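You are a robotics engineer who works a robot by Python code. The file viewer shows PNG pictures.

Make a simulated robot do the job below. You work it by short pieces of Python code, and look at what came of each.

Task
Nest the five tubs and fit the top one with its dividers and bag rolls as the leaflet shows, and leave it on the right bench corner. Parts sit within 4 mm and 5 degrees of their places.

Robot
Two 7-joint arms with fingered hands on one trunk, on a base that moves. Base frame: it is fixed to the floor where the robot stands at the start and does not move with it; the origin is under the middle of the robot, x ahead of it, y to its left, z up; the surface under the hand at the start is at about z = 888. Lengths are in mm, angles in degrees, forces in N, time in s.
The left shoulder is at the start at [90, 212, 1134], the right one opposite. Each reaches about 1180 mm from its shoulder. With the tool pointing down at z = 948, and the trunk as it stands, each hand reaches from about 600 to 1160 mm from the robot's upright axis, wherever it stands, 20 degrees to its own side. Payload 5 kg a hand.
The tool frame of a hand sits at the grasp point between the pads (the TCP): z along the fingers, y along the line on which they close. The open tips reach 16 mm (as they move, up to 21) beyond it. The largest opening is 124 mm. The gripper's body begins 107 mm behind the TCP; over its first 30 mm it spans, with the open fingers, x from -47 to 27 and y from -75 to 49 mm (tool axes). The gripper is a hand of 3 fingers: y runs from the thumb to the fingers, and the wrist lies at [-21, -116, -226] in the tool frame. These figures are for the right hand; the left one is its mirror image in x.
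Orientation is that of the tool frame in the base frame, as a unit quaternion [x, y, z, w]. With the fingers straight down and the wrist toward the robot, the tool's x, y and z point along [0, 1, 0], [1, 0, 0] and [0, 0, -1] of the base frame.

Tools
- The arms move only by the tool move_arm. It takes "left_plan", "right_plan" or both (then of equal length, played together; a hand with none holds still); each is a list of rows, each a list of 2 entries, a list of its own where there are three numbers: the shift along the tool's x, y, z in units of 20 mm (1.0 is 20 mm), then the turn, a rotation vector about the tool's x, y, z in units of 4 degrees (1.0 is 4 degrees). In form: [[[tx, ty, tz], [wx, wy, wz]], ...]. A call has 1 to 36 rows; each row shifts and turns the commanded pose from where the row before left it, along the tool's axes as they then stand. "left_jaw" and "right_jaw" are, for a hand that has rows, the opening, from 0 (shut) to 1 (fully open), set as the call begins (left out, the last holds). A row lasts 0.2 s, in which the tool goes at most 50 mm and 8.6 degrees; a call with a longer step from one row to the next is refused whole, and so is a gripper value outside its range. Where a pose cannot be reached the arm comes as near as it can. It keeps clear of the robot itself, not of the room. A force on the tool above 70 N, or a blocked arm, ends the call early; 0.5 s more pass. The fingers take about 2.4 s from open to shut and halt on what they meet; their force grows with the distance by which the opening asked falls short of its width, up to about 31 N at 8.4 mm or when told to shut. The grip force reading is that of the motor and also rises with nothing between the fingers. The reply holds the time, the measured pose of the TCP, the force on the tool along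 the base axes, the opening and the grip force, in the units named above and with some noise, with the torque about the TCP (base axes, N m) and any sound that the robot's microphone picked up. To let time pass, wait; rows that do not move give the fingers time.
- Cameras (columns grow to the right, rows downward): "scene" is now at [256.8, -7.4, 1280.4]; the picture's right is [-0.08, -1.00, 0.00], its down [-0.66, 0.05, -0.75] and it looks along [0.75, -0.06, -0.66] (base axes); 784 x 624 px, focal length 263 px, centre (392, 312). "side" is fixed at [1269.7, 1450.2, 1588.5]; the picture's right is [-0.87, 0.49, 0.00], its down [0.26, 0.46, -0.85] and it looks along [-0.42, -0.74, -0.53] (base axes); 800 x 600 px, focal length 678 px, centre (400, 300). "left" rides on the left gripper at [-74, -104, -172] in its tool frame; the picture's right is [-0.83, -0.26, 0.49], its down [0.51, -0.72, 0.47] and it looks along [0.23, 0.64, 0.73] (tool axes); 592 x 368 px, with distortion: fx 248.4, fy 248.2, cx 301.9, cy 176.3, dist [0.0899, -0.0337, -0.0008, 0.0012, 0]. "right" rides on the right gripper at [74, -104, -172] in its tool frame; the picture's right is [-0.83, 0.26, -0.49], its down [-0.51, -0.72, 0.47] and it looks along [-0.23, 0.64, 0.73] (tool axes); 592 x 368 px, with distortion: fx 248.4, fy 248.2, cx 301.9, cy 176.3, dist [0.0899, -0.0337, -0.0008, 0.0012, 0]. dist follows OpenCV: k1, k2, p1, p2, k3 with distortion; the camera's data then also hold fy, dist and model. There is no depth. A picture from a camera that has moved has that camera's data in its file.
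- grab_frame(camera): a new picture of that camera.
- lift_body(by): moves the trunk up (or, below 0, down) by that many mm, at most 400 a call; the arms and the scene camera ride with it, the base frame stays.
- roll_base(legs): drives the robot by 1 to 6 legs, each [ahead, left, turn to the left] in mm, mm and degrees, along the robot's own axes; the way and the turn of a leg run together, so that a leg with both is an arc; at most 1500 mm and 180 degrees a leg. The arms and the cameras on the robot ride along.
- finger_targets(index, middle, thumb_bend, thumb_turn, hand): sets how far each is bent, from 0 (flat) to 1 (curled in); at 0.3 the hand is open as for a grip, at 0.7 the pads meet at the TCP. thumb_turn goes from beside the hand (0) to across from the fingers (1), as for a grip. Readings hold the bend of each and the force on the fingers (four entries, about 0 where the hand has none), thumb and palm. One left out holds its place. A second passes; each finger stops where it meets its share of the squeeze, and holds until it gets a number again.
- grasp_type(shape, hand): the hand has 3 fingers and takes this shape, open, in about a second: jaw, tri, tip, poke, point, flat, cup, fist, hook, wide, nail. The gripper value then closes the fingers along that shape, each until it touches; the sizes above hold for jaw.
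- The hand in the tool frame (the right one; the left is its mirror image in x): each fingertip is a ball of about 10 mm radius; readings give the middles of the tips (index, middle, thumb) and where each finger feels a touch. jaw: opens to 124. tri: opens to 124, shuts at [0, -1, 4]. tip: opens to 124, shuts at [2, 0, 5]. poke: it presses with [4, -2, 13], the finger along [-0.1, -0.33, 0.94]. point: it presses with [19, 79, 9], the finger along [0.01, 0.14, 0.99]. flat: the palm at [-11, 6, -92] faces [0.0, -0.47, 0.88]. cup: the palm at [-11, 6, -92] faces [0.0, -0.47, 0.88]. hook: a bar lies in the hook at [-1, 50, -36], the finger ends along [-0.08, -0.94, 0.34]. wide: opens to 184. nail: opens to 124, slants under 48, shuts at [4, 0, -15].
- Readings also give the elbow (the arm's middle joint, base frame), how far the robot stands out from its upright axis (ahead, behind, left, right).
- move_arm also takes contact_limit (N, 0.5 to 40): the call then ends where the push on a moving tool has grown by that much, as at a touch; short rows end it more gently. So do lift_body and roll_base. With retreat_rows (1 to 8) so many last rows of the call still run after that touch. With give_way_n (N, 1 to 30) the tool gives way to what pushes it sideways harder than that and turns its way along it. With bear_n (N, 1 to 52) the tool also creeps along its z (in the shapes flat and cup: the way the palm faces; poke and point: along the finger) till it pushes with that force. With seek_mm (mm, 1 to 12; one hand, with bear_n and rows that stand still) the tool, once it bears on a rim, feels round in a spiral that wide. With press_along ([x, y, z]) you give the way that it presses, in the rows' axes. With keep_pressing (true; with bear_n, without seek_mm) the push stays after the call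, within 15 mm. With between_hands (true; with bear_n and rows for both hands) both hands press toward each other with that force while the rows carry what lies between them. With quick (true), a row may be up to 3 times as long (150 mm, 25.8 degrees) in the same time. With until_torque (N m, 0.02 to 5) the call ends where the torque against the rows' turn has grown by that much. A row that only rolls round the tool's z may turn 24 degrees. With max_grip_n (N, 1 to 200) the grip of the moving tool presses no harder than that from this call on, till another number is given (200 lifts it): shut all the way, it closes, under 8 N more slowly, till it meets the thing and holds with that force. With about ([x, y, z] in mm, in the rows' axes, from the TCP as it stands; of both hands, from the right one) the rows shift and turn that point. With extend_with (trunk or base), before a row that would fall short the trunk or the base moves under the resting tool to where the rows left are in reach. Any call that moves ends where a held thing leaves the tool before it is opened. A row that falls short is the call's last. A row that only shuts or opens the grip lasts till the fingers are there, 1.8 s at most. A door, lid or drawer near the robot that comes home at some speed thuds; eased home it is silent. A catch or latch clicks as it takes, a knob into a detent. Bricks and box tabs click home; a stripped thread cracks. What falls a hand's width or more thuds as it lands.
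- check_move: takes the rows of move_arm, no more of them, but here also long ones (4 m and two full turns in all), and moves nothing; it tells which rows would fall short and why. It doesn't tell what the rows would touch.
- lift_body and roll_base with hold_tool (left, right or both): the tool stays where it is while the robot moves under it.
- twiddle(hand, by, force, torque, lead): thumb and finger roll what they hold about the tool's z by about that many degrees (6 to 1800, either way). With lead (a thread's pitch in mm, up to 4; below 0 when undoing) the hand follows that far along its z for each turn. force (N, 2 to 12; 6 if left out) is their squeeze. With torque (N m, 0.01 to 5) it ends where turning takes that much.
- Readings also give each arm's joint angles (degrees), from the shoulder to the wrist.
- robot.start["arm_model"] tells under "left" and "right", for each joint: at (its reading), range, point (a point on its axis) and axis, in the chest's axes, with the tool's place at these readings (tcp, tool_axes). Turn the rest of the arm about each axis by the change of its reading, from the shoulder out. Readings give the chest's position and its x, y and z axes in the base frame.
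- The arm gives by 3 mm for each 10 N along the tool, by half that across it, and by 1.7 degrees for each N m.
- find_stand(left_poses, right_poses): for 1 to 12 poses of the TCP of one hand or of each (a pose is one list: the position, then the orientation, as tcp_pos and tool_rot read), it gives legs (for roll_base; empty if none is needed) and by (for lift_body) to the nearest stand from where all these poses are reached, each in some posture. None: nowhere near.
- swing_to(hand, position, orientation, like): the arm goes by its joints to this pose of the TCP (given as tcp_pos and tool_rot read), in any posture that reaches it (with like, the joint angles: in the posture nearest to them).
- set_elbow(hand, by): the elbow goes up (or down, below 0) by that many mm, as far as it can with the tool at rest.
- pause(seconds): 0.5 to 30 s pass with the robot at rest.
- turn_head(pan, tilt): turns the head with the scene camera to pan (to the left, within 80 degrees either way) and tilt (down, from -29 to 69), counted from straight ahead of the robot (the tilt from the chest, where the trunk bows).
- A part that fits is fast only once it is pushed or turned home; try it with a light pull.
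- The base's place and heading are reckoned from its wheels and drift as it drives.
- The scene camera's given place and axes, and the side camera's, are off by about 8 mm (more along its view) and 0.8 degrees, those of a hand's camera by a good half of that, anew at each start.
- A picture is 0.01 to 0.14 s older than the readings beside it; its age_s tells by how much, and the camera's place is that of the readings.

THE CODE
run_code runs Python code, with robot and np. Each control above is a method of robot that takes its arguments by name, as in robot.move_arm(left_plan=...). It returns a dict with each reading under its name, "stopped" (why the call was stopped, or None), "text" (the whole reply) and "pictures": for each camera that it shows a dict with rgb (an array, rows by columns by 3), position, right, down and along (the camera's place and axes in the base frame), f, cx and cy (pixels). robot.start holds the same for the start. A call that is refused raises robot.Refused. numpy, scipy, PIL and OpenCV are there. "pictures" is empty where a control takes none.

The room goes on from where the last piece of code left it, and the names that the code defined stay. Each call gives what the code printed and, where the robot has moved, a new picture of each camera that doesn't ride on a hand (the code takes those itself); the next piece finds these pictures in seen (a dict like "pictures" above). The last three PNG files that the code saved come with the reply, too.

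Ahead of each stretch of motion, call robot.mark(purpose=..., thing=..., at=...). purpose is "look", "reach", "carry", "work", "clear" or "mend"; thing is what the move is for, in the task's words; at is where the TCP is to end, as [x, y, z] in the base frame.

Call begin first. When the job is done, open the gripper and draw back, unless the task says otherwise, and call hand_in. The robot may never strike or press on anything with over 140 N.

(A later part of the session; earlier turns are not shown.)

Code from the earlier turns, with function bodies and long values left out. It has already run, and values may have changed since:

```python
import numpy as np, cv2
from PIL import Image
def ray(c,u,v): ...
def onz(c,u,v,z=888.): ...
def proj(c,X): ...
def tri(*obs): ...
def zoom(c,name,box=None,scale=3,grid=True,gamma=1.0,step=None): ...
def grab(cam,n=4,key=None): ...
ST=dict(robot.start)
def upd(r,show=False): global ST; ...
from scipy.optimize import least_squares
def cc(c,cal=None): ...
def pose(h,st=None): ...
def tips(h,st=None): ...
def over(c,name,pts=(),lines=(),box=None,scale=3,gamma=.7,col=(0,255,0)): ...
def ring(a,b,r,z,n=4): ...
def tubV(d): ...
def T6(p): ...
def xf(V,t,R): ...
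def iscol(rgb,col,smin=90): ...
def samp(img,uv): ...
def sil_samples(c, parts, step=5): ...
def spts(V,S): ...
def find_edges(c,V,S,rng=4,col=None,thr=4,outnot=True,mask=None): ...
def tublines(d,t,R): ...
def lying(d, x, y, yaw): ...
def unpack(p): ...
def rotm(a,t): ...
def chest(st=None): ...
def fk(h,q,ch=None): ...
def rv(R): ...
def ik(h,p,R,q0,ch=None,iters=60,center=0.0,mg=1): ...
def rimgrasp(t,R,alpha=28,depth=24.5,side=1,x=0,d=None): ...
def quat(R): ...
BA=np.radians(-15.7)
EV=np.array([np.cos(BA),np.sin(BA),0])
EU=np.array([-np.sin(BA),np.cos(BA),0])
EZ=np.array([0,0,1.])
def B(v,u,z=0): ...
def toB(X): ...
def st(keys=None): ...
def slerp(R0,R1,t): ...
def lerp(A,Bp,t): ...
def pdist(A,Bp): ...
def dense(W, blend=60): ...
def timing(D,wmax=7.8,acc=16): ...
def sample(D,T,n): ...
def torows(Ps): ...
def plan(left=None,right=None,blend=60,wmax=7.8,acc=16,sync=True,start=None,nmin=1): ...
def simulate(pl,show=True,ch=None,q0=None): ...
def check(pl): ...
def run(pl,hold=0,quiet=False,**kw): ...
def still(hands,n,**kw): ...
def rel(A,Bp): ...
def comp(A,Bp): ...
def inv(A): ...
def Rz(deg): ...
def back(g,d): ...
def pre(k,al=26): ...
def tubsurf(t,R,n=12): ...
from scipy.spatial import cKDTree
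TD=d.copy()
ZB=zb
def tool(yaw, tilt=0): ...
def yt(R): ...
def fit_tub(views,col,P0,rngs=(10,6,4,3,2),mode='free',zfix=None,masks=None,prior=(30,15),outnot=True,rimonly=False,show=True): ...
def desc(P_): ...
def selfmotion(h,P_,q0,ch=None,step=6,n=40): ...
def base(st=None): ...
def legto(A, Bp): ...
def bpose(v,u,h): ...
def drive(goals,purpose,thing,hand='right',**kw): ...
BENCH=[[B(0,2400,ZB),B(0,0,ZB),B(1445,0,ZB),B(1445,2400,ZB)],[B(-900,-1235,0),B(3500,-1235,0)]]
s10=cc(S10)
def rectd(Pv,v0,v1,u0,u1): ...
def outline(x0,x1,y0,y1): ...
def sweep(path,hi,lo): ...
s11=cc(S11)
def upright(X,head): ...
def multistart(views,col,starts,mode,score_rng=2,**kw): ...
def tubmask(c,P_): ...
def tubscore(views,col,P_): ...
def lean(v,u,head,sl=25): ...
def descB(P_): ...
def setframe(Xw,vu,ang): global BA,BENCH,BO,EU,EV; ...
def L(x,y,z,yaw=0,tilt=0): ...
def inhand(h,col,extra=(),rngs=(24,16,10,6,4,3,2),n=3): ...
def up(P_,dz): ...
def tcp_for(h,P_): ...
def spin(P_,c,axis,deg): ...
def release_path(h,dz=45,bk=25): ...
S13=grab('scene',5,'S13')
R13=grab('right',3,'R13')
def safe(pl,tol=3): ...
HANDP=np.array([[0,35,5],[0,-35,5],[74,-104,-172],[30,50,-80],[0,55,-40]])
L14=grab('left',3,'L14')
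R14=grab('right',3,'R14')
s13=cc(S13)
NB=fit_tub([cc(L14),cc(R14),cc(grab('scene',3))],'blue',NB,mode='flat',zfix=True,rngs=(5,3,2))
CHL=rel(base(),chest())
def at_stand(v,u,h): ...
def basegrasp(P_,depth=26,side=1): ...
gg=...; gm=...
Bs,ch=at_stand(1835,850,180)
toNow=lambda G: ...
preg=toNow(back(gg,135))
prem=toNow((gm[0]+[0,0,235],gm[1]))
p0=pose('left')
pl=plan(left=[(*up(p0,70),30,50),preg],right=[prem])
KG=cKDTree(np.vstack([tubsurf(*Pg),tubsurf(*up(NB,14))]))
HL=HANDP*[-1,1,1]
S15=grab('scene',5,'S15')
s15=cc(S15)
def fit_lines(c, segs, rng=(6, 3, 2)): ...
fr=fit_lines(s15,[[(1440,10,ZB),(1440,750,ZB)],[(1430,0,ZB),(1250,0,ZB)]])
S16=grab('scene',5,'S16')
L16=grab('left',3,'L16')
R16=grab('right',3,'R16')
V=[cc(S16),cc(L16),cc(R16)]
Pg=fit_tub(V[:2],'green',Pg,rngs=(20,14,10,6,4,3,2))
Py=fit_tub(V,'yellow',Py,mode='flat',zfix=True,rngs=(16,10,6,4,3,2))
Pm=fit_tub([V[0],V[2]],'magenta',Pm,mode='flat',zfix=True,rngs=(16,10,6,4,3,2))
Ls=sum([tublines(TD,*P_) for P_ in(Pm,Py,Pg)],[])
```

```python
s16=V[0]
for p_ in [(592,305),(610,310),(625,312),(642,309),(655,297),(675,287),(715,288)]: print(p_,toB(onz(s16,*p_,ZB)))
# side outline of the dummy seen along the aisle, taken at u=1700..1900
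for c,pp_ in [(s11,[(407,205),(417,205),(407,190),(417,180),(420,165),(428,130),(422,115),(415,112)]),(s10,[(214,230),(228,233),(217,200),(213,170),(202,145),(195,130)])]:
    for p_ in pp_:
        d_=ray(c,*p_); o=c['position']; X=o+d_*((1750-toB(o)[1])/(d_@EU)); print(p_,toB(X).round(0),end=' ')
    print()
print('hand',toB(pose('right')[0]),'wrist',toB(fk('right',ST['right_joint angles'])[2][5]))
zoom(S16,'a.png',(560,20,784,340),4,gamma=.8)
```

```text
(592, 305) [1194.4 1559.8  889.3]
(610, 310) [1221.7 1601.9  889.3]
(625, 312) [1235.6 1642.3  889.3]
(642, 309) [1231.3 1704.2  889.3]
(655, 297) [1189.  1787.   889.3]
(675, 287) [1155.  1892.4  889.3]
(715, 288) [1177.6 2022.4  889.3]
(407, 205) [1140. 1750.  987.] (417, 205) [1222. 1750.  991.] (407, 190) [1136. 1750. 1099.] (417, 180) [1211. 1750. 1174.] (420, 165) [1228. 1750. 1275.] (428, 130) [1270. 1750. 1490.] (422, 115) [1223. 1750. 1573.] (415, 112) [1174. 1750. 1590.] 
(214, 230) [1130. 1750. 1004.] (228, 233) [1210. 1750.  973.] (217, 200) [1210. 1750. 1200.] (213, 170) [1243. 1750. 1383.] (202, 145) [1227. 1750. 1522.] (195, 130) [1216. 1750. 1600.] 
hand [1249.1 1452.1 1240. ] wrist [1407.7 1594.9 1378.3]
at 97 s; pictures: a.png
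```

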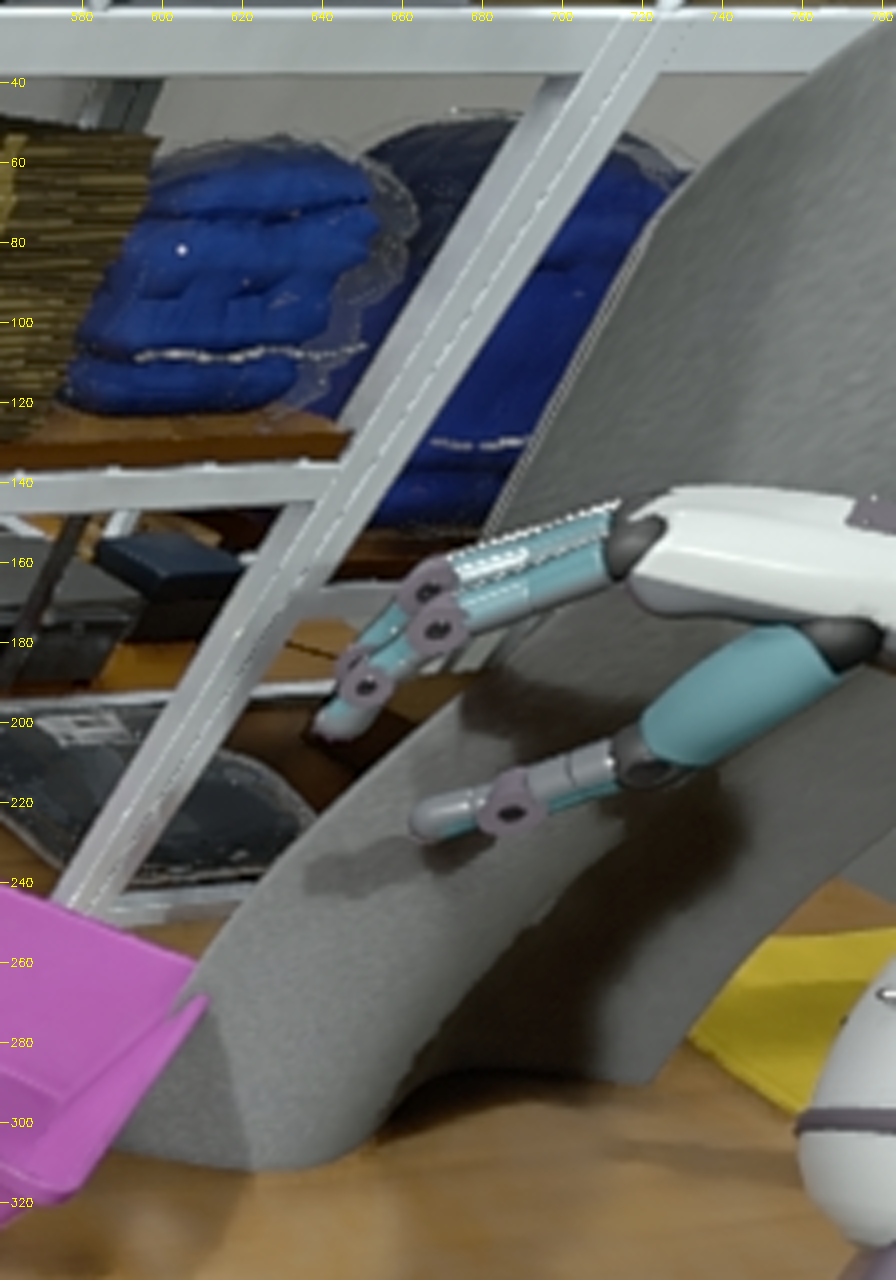

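```python
def rimpre(P_,side,al=30,dist=70):
    g=rimgrasp(*P_,alpha=al,side=side); R=P_[1]; d_=R[:,2]*np.cos(np.radians(15))+R[:,1]*side*np.sin(np.radians(15)); return g,(g[0]+d_*dist,g[1])
sd=1 if Pm[1][:,1]@EV>0 else -1; gm,pm=rimpre(Pm,sd,30)
sg=1 if Pg[1][:,1]@EV<0 else -1; gg=basegrasp(Pg,30,sg)
pl=plan(left=[(*back(gg,70),30,20),(*gg,22)],right=[(*pm,40,30),(*gm,22)]); simulate(pl); safe(pl)
robot.mark(purpose='reach',thing='green tub and magenta tub',at=gm[0].tolist())
r=run(pl,right_jaw=.42,hold=1); st()
print('tips',xf(tips('left'),*inv(Pg)).round(0).tolist(),xf(tips('right'),*inv(Pm)).round(0).tolist())
V=[cc(grab('scene',3)),cc(grab('left',3)),cc(grab('right',3))]
Pg2=fit_tub(V[:2],'green',Pg,rngs=(6,4,3,2));Pm2=fit_tub([V[0],V[2]],'magenta',Pm,mode='flat',zfix=True,rngs=(6,4,3,2))
print('tips',xf(tips('left'),*inv(Pg2)).round(0).tolist(),xf(tips('right'),*inv(Pm2)).round(0).tolist())
Ls=sum([tublines(TD,*P_) for P_ in(Pm2,Pg2)],[]);T=np.vstack([tips('left'),tips('right')])
Image.fromarray(np.vstack([over(V[i],None,T,lines=Ls,scale=1.7,col=(255,255,255)) for i in(1,2)])).save('b.png')
```

```text
left 9 rows err [0. 0.] q end [ 44.  50. -17. 105.  68. -70.  34.] margin [110.  69. 130.  39.  94.  30. 138.] elbow [1919. -702. 1081.]
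right 9 rows err [0. 0.] q end [ 16.  43.  33.  88.  96. -76. -59.] margin [ 82.  66. 109.  49.  68.  22. 113.] elbow [2350.  350. 1008.]
| left joints allow a turn about the tool's z of: [190.0, -150.0] right joints allow a turn about the tool's z of: [300.0, -130.0]
left off [ 1.3  0.1 -0.6] ang 0.2
right off [ 1.9  1.5 -0.1] ang 0.2
left: p=[1514.4, -306.9, 1053.3] F=[0.7, -0.2, 0.4] M=[0.02, -0.04, -0.04] w=183.5 g=0.0 ff=[0.0, 0.0, 0.0, 0.0, 1.0, 0.0] q=[40.9, 39.0, -4.7, 104.8, 61.4, -80.7, 28.1]
right: p=[1859.1, 544.7, 1002.9] F=[0.0, -0.2, -0.5] M=[-0.01, -0.02, -0.01] w=50.4 g=0.0 ff=[0.0, 0.1, 0.0, 0.1, 0.0, 0.0] q=[27.0, 32.0, 41.8, 88.3, 81.2, -91.2, -59.9]
t=99.1 base=[2275.0, -201.6, 165.2] chest=[2261.0, -200.1, 1346.7] pitch=15.4 travel=[-525.0, 39.0] out=[832.0, 260.0, 599.0, 829.0]
tips [[9.0, -99.0, 15.0], [-16.0, -101.0, 17.0], [-0.0, 104.0, 15.0]] [[-7.0, -63.0, 128.0], [17.0, -62.0, 127.0], [0.0, -124.0, 92.0]]
green n [63, 216] med 0.45 dx [-6.2  3.5  1.8 -0.6  0.7 -1.3]
magenta n [55, 44] med 0.36 dx [-1.2  2.4  0.   0.   0.  -0.4]
tips [[4.0, -92.0, 16.0], [-22.0, -93.0, 18.0], [-1.0, 112.0, 16.0]] [[-9.0, -63.0, 128.0], [15.0, -62.0, 127.0], [-1.0, -125.0, 92.0]]
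at 99 s; pictures: scene, side, b.png
```

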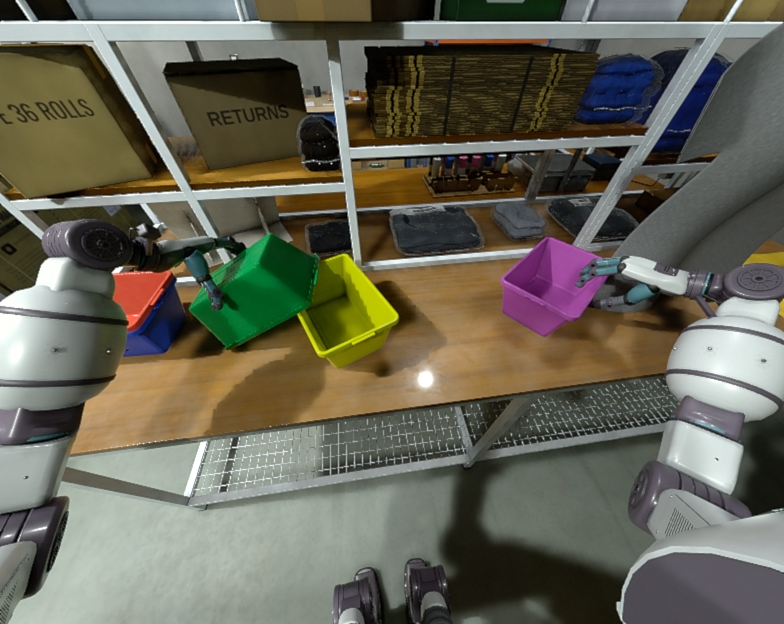

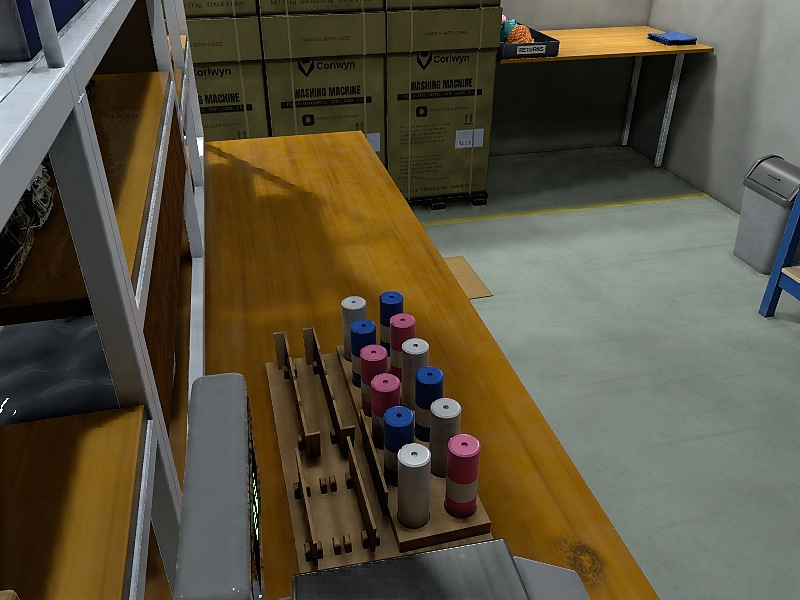

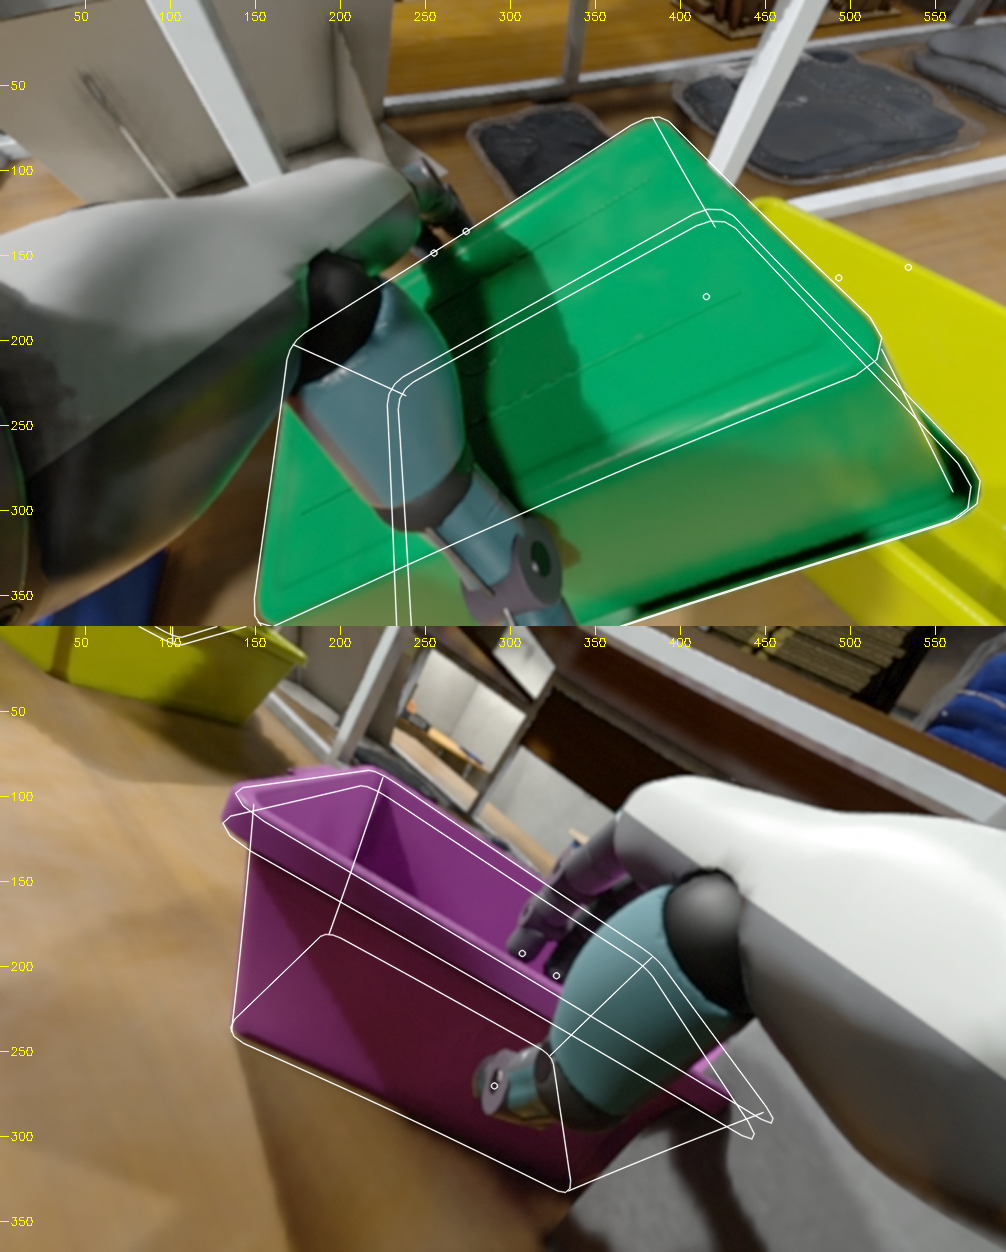

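```python
a=zoom(S16,None,(170,220,340,370),4);b=zoom(V[0],None,(170,220,340,370),4)
Image.fromarray(np.hstack([a,b])).save('a.png')
print([l for l in r['text'].split('\n') if 'touch' in l or 'left_f' in l])
Pg3=fit_tub(V[:1],'green',Pg,rngs=(4,3,2),prior=(3,1.5));Pg4=fit_tub([s16],'green',Pg,rngs=(4,3,2),prior=(3,1.5))
```

```text
['left_finger forces: [0.0, 0.0, 0.0, 0.0, 1.0, 0.0]', 'left_fingertips: [[-8.9, 100.7, -19.2], [16.6, 102.2, -18.0], [-0.1, -103.1, -20.4]]', 'left_touch: [-, -, [2.1, -65.9, -33.2]]']
green n [67] med 0.38 dx [-1.4  4.2  1.  -0.2  1.  -1.7]
green n [79] med 0.27 dx [ 2.1  0.1 -0.1  0.   0.5  0. ]
at 99 s; pictures: a.png
```

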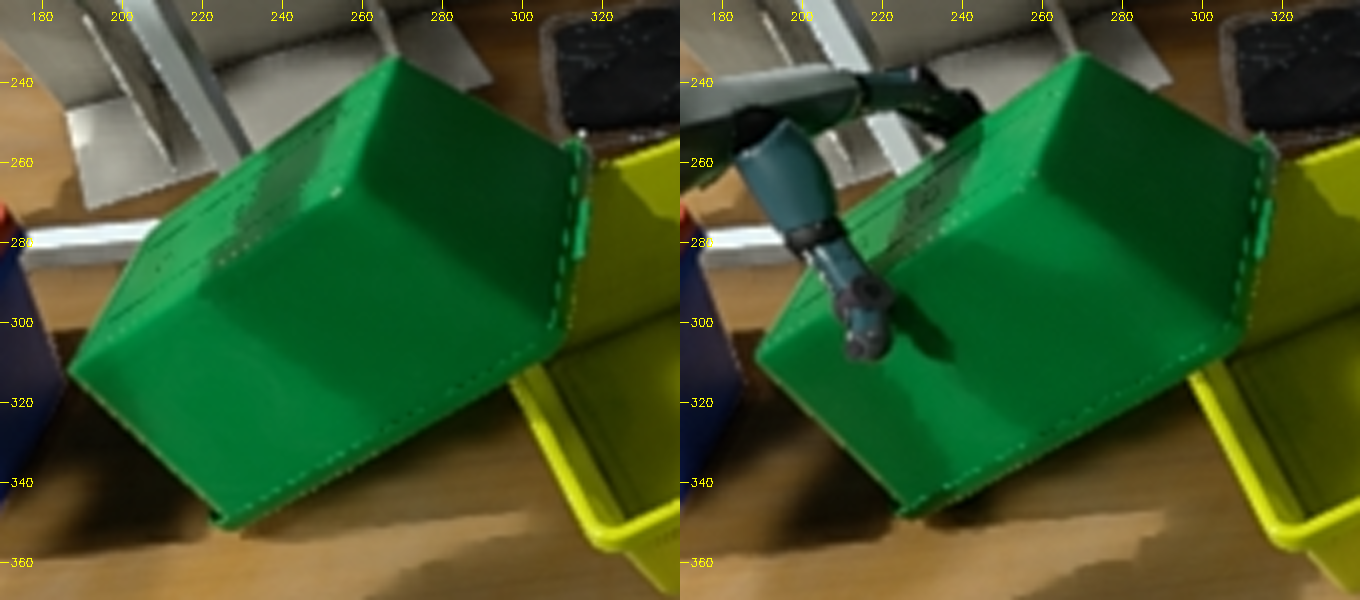

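```python
pl0=pose('left'); pr0=pose('right')
tl=(pl0[0]-pl0[1][:,2]*13+pl0[1][:,1]*3,pl0[1])
r=run({'left':[pl0,lerp(pl0,tl,.4),lerp(pl0,tl,.8),tl,tl,tl,tl],'right':[pr0]*7},right_jaw=0); st(); print(ST['left_touch'] if 'left_touch' in ST else '',ST['right_fingertips'])
V=[cc(grab('scene',3)),cc(grab('left',3))]
Pg=fit_tub(V,'green',Pg2,rngs=(8,6,4,3,2)); print(descB(Pg),'tips',xf(tips('left'),*inv(Pg)).round(0).tolist(), rel(pose('left'),Pg)[0],np.degrees(rv(gg[1].T@basegrasp(Pg,30,sg)[1])))
```

```text
| left joints allow a turn about the tool's z of: [180.0, -150.0] right joints allow a turn about the tool's z of: [300.0, -130.0]
left off [-1.4  0.6  0.3] ang 0.2
right off [0.  0.2 0.1] ang 0.0
left: p=[1507.9, -311.7, 1064.7] F=[-0.2, 0.3, -0.8] M=[0.01, -0.03, 0.0] w=183.2 g=0.1 ff=[0.0, 0.0, 0.1, 0.0, 0.0, 0.1] q=[42.0, 39.4, -4.6, 104.1, 62.0, -81.3, 27.9]
right: p=[1859.1, 544.9, 1003.0] F=[-0.6, -0.7, 0.4] M=[-0.05, -0.03, 0.0] w=8.5 g=0.1 ff=[0.1, 0.0, 0.0, 0.1, 0.0, 0.0] q=[27.0, 32.0, 41.9, 88.4, 81.2, -91.2, -59.8]
t=100.8 base=[2275.0, -201.5, 165.2] chest=[2260.8, -199.8, 1346.7] pitch=15.4 travel=[-525.0, 39.0] out=[836.0, 260.0, 602.0, 829.0]
[None, None, [2.1, -65.9, -33.2]] [[7.7, 15.0, 5.1], [-16.5, 14.0, 4.4], [-0.3, -14.2, 3.5]]
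green n [61, 205] med 0.42 dx [ 1.  -0.   0.8  0.1  0.2 -0. ]
B=[1121.  528. 1086.] Xhead=87.8 Xslope=30.0 Yslope=1.4 v 1020..1234 u 420..732 z 892..1148 tips [[3.0, -98.0, 3.0], [-23.0, -99.0, 5.0], [-1.0, 105.0, 5.0]] [ -3.9   2.8 -23. ] [0.1 0.8 1.4]
at 101 s; pictures: scene, side
```

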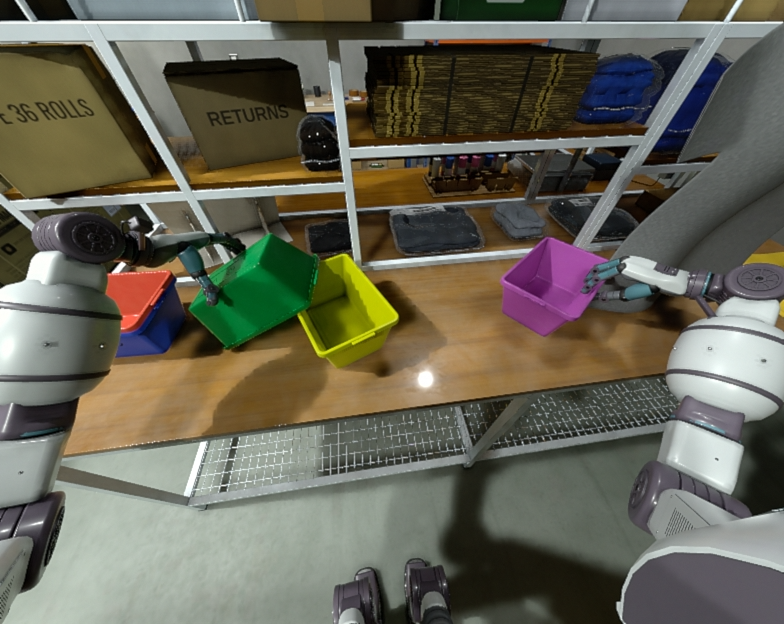

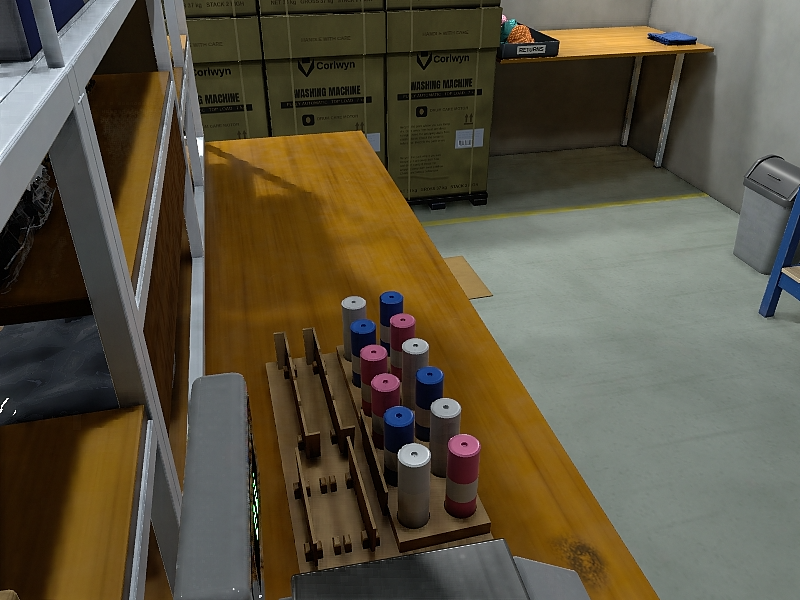

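```python
def upd(r,show=False):
    global ST
    ST={**{k:v for k,v in ST.items() if 'touch' not in k},**r}
    if show: print(r['text'])
    elif r.get('stopped'): print('STOPPED',r['stopped'])
    return r
def hs(h): print(h,'w',ST[h+'_grip_width'],'g',ST[h+'_grip_force'],'ff',ST[h+'_finger forces'],'tips',ST[h+'_fingertips'],'touch',ST.get(h+'_touch'),'F',ST[h+'_wrist_force'],'M',ST[h+'_moment'])
r=still(['left','right'],3,left_jaw=0,right_jaw=0); hs('left');hs('right')
V=[cc(grab('scene',3)),cc(grab('left',3)),cc(grab('right',3))]
Pg=fit_tub(V[:2],'green',Pg,rngs=(8,6,4,3,2)); print(descB(Pg),'tips',xf(tips('left'),*inv(Pg)).round(0).tolist())
Pm=fit_tub([V[0],V[2]],'magenta',Pm2,rngs=(8,6,4,3,2)); print(descB(Pm),'tips',xf(tips('right'),*inv(Pm)).round(0).tolist())
INH={'left':rel(pose('left'),Pg),'right':rel(pose('right'),Pm)}
Ls=sum([tublines(TD,*P_) for P_ in(Pm,Pg)],[]);T=np.vstack([tips('left'),tips('right')])
Image.fromarray(np.vstack([over(V[i],None,T,lines=Ls,scale=1.7,col=(255,255,255)) for i in(1,2)])).save('b.png'); zoom(V[0],'a.png',(130,200,340,370),5)
```

```text
| left joints allow a turn about the tool's z of: [180.0, -150.0] right joints allow a turn about the tool's z of: [300.0, -130.0]
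left w 138.7 g 31.0 ff [25.7, 11.9, 0.1, 0.0, 37.8, 0.1] tips [[-9.0, 74.3, 1.2], [15.4, 75.7, 2.2], [-1.4, -84.4, -3.8]] touch [[-10.2, 64.5, -16.4], [15.3, 69.7, 3.0], [-0.4, -77.4, -13.1]] F [-1.2, -1.3, 4.2] M [0.08, 0.19, -0.05]
right w 0.0 g 30.9 ff [18.6, 10.5, 0.0, 0.0, 29.6, 0.1] tips [[10.3, 7.5, 5.0], [-15.2, 7.9, 4.4], [0.9, -7.9, 3.5]] touch [[10.0, 2.2, 3.7], [-14.6, 3.3, 2.6], [1.7, -1.5, 4.6]] F [0.0, 0.4, 0.4] M [0.07, -0.06, -0.02]
green n [54, 156] med 0.32 dx [ 0.8 -0.9 -4.1 -2.1  1.4 -0.1]
B=[1123.  531. 1084.] Xhead=87.3 Xslope=27.6 Yslope=0.7 v 1019..1235 u 421..733 z 894..1141 tips [[3.0, -73.0, 20.0], [-22.0, -74.0, 22.0], [-0.0, 85.0, 15.0]]
magenta n [51, 81] med 0.48 dx [ 0.1 -3.9  4.8 -1.   1.3  1.3]
B=[1164. 1392.  894.] Xhead=128.2 Xslope=-0.4 Yslope=1.6 v 999..1334 u 1219..1571 z 891..1032 tips [[-10.0, -88.0, 110.0], [16.0, -88.0, 111.0], [-1.0, -102.0, 104.0]]
at 103 s; pictures: scene, side, b.png, a.png
```

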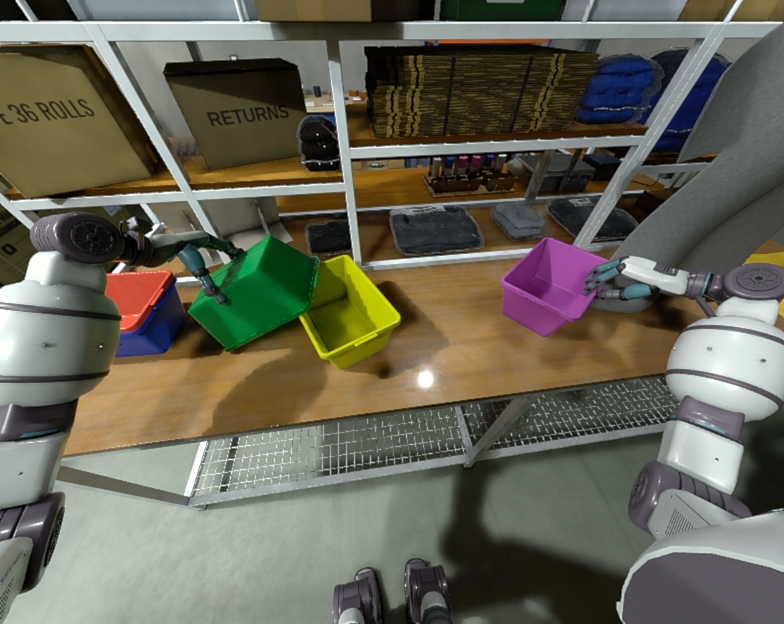

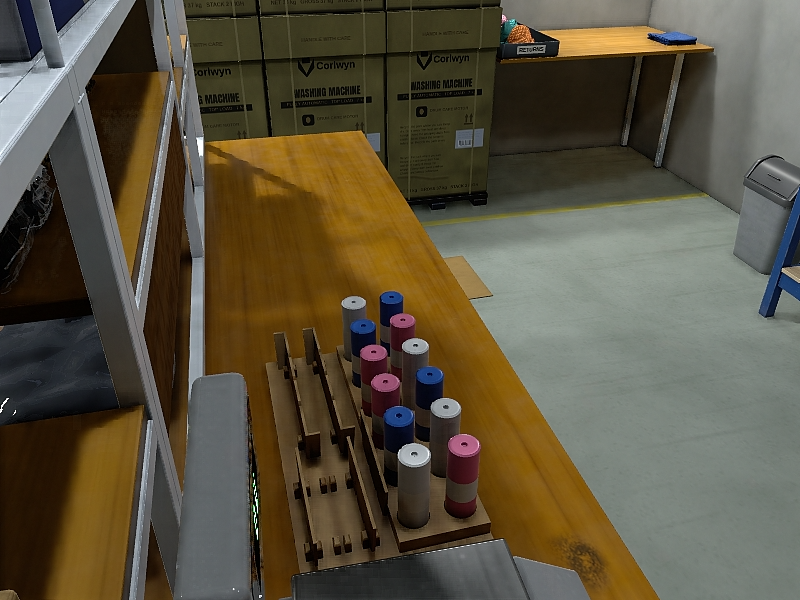

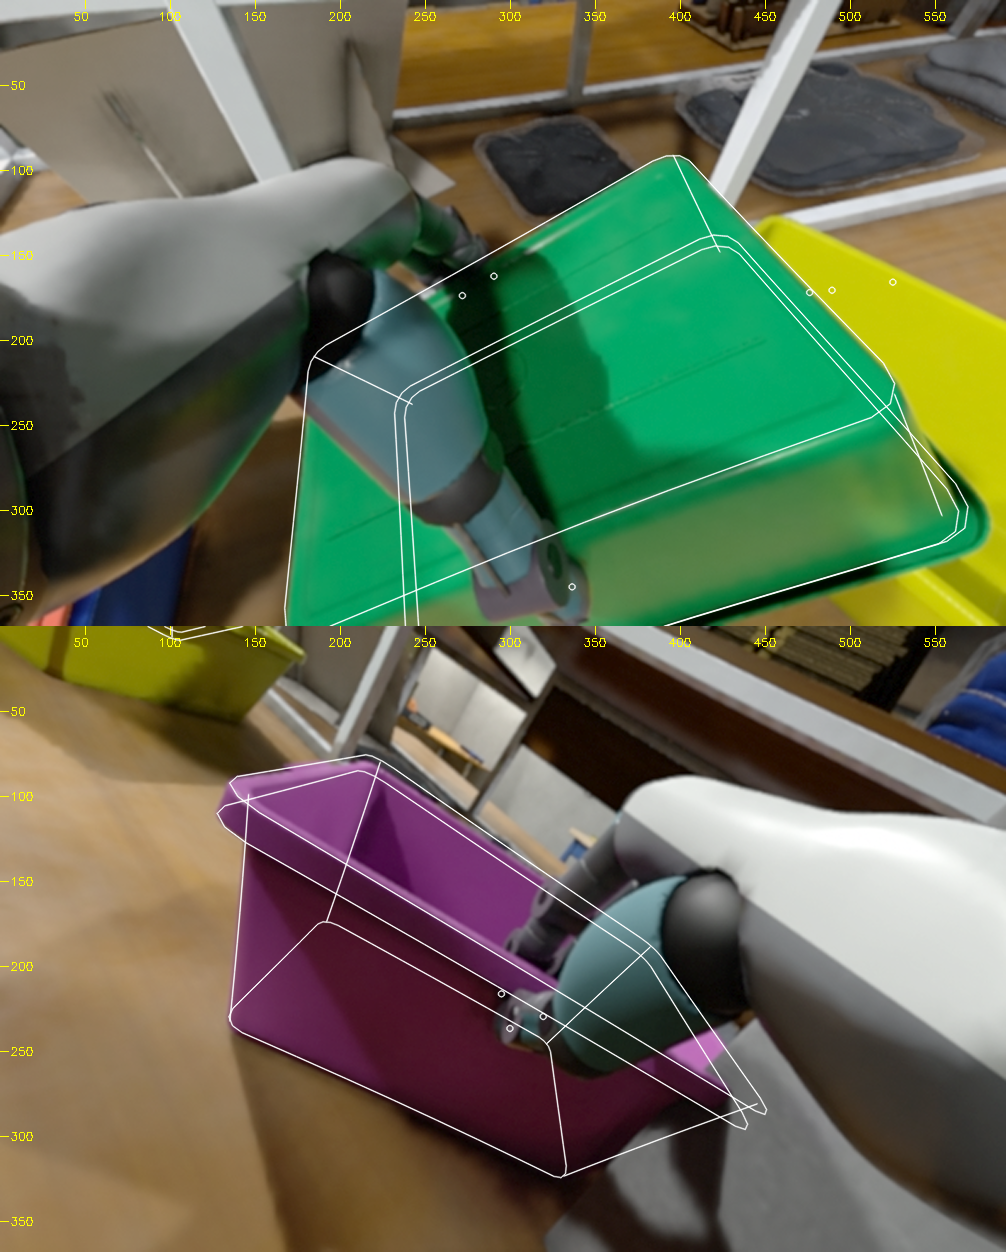

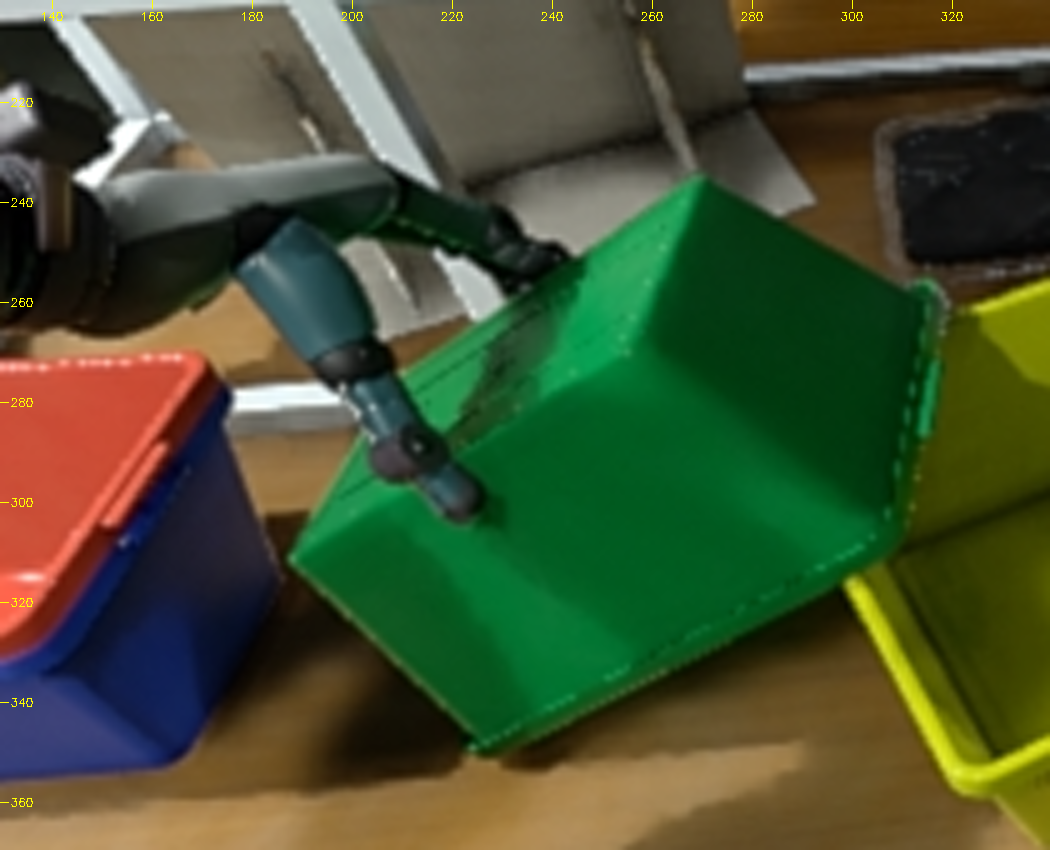

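```python
pl0=pose('left'); pr0=pose('right'); away=EV*np.cos(np.radians(307))+EU*np.sin(np.radians(307))
Rl=rotm(pl0[1][:,1],0)
TL1=(pl0[0]+EZ*45-EU*5,pl0[1])
TR1=(pr0[0]+away*70+EZ*45,rotm(pr0[1][:,0],np.radians(-3))@pr0[1]); print(yt(pr0[1]),yt(TR1[1]))
pl=plan(left=[(*TL1,12)],right=[(pr0[0]+away*15+EZ*18,TR1[1],15,12),(*TR1,25)]); safe(pl)
robot.mark(purpose='carry',thing='magenta tub and green tub',at=TR1[0].tolist())
r=run(pl,hold=3); hs('left');hs('right')
Pg,c1,s=inhand('left','green',rngs=(16,10,6,4,3,2));Pm,c2,s=inhand('right','magenta',rngs=(16,10,6,4,3,2))
Ls=sum([tublines(TD,*P_) for P_ in(Pm,Pg)],[])
Image.fromarray(np.vstack([over(c,None,lines=Ls,scale=1.7,col=(255,255,255)) for c in(c1,c2)])).save('b.png'); over(s,'a.png',lines=Ls,box=(130,160,640,370),scale=2.6,col=(255,255,255))
```

```text
(np.float64(-157.8), np.float64(30.0), np.float64(-0.2)) (np.float64(-157.8), np.float64(33.0), np.float64(-0.2))
| left joints allow a turn about the tool's z of: [180.0, -150.0] right joints allow a turn about the tool's z of: [120.0, -140.0]
left off [-0.1  0.5 -0.8] ang 0.5
right off [-1.4 -1.9  0.9] ang 0.3
left w 135.4 g 30.5 ff [23.7, 11.2, 0.1, 0.0, 35.8, 0.0] tips [[-9.4, 73.8, 2.1], [15.9, 76.0, 2.5], [1.5, -84.5, -4.4]] touch [[-8.2, 66.4, -2.9], [16.1, 68.6, 4.2], [-0.4, -77.3, -13.1]] F [0.5, 1.0, -1.8] M [-0.05, 0.04, 0.02]
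right w 0.0 g 30.9 ff [20.3, 10.3, 0.0, 0.0, 31.0, 0.0] tips [[8.1, 9.2, 4.3], [-14.0, 10.6, 5.1], [0.9, -7.9, 3.5]] touch [[8.3, 3.5, 2.2], [-14.6, 2.9, 2.3], [0.9, -0.7, 6.1]] F [-0.4, -0.7, -2.3] M [0.1, -0.22, 0.03]
green n [140, 61] med 0.51 dx [ 0.7 -5.9 -5.9 -4.8  2.4  0.3]
B=[1126.  529. 1126.] Xhead=87.3 Xslope=22.1 Yslope=0.3 v 1021..1238 u 414..725 z 944..1172 | tips [[4.0, -76.0, 18.0], [-21.0, -78.0, 22.0], [-4.0, 82.0, 10.0]]
magenta n [100, 59] med 0.56 dx [ 3.   3.6 -8.4  1.8 -5.2 -0.3]
B=[1211. 1340.  936.] Xhead=127.8 Xslope=-0.9 Yslope=-1.1 v 1041..1375 u 1164..1516 z 933..1075 | tips [[-9.0, -84.0, 112.0], [13.0, -83.0, 112.0], [-2.0, -99.0, 103.0]]
at 105 s; pictures: scene, side, b.png, a.png
```

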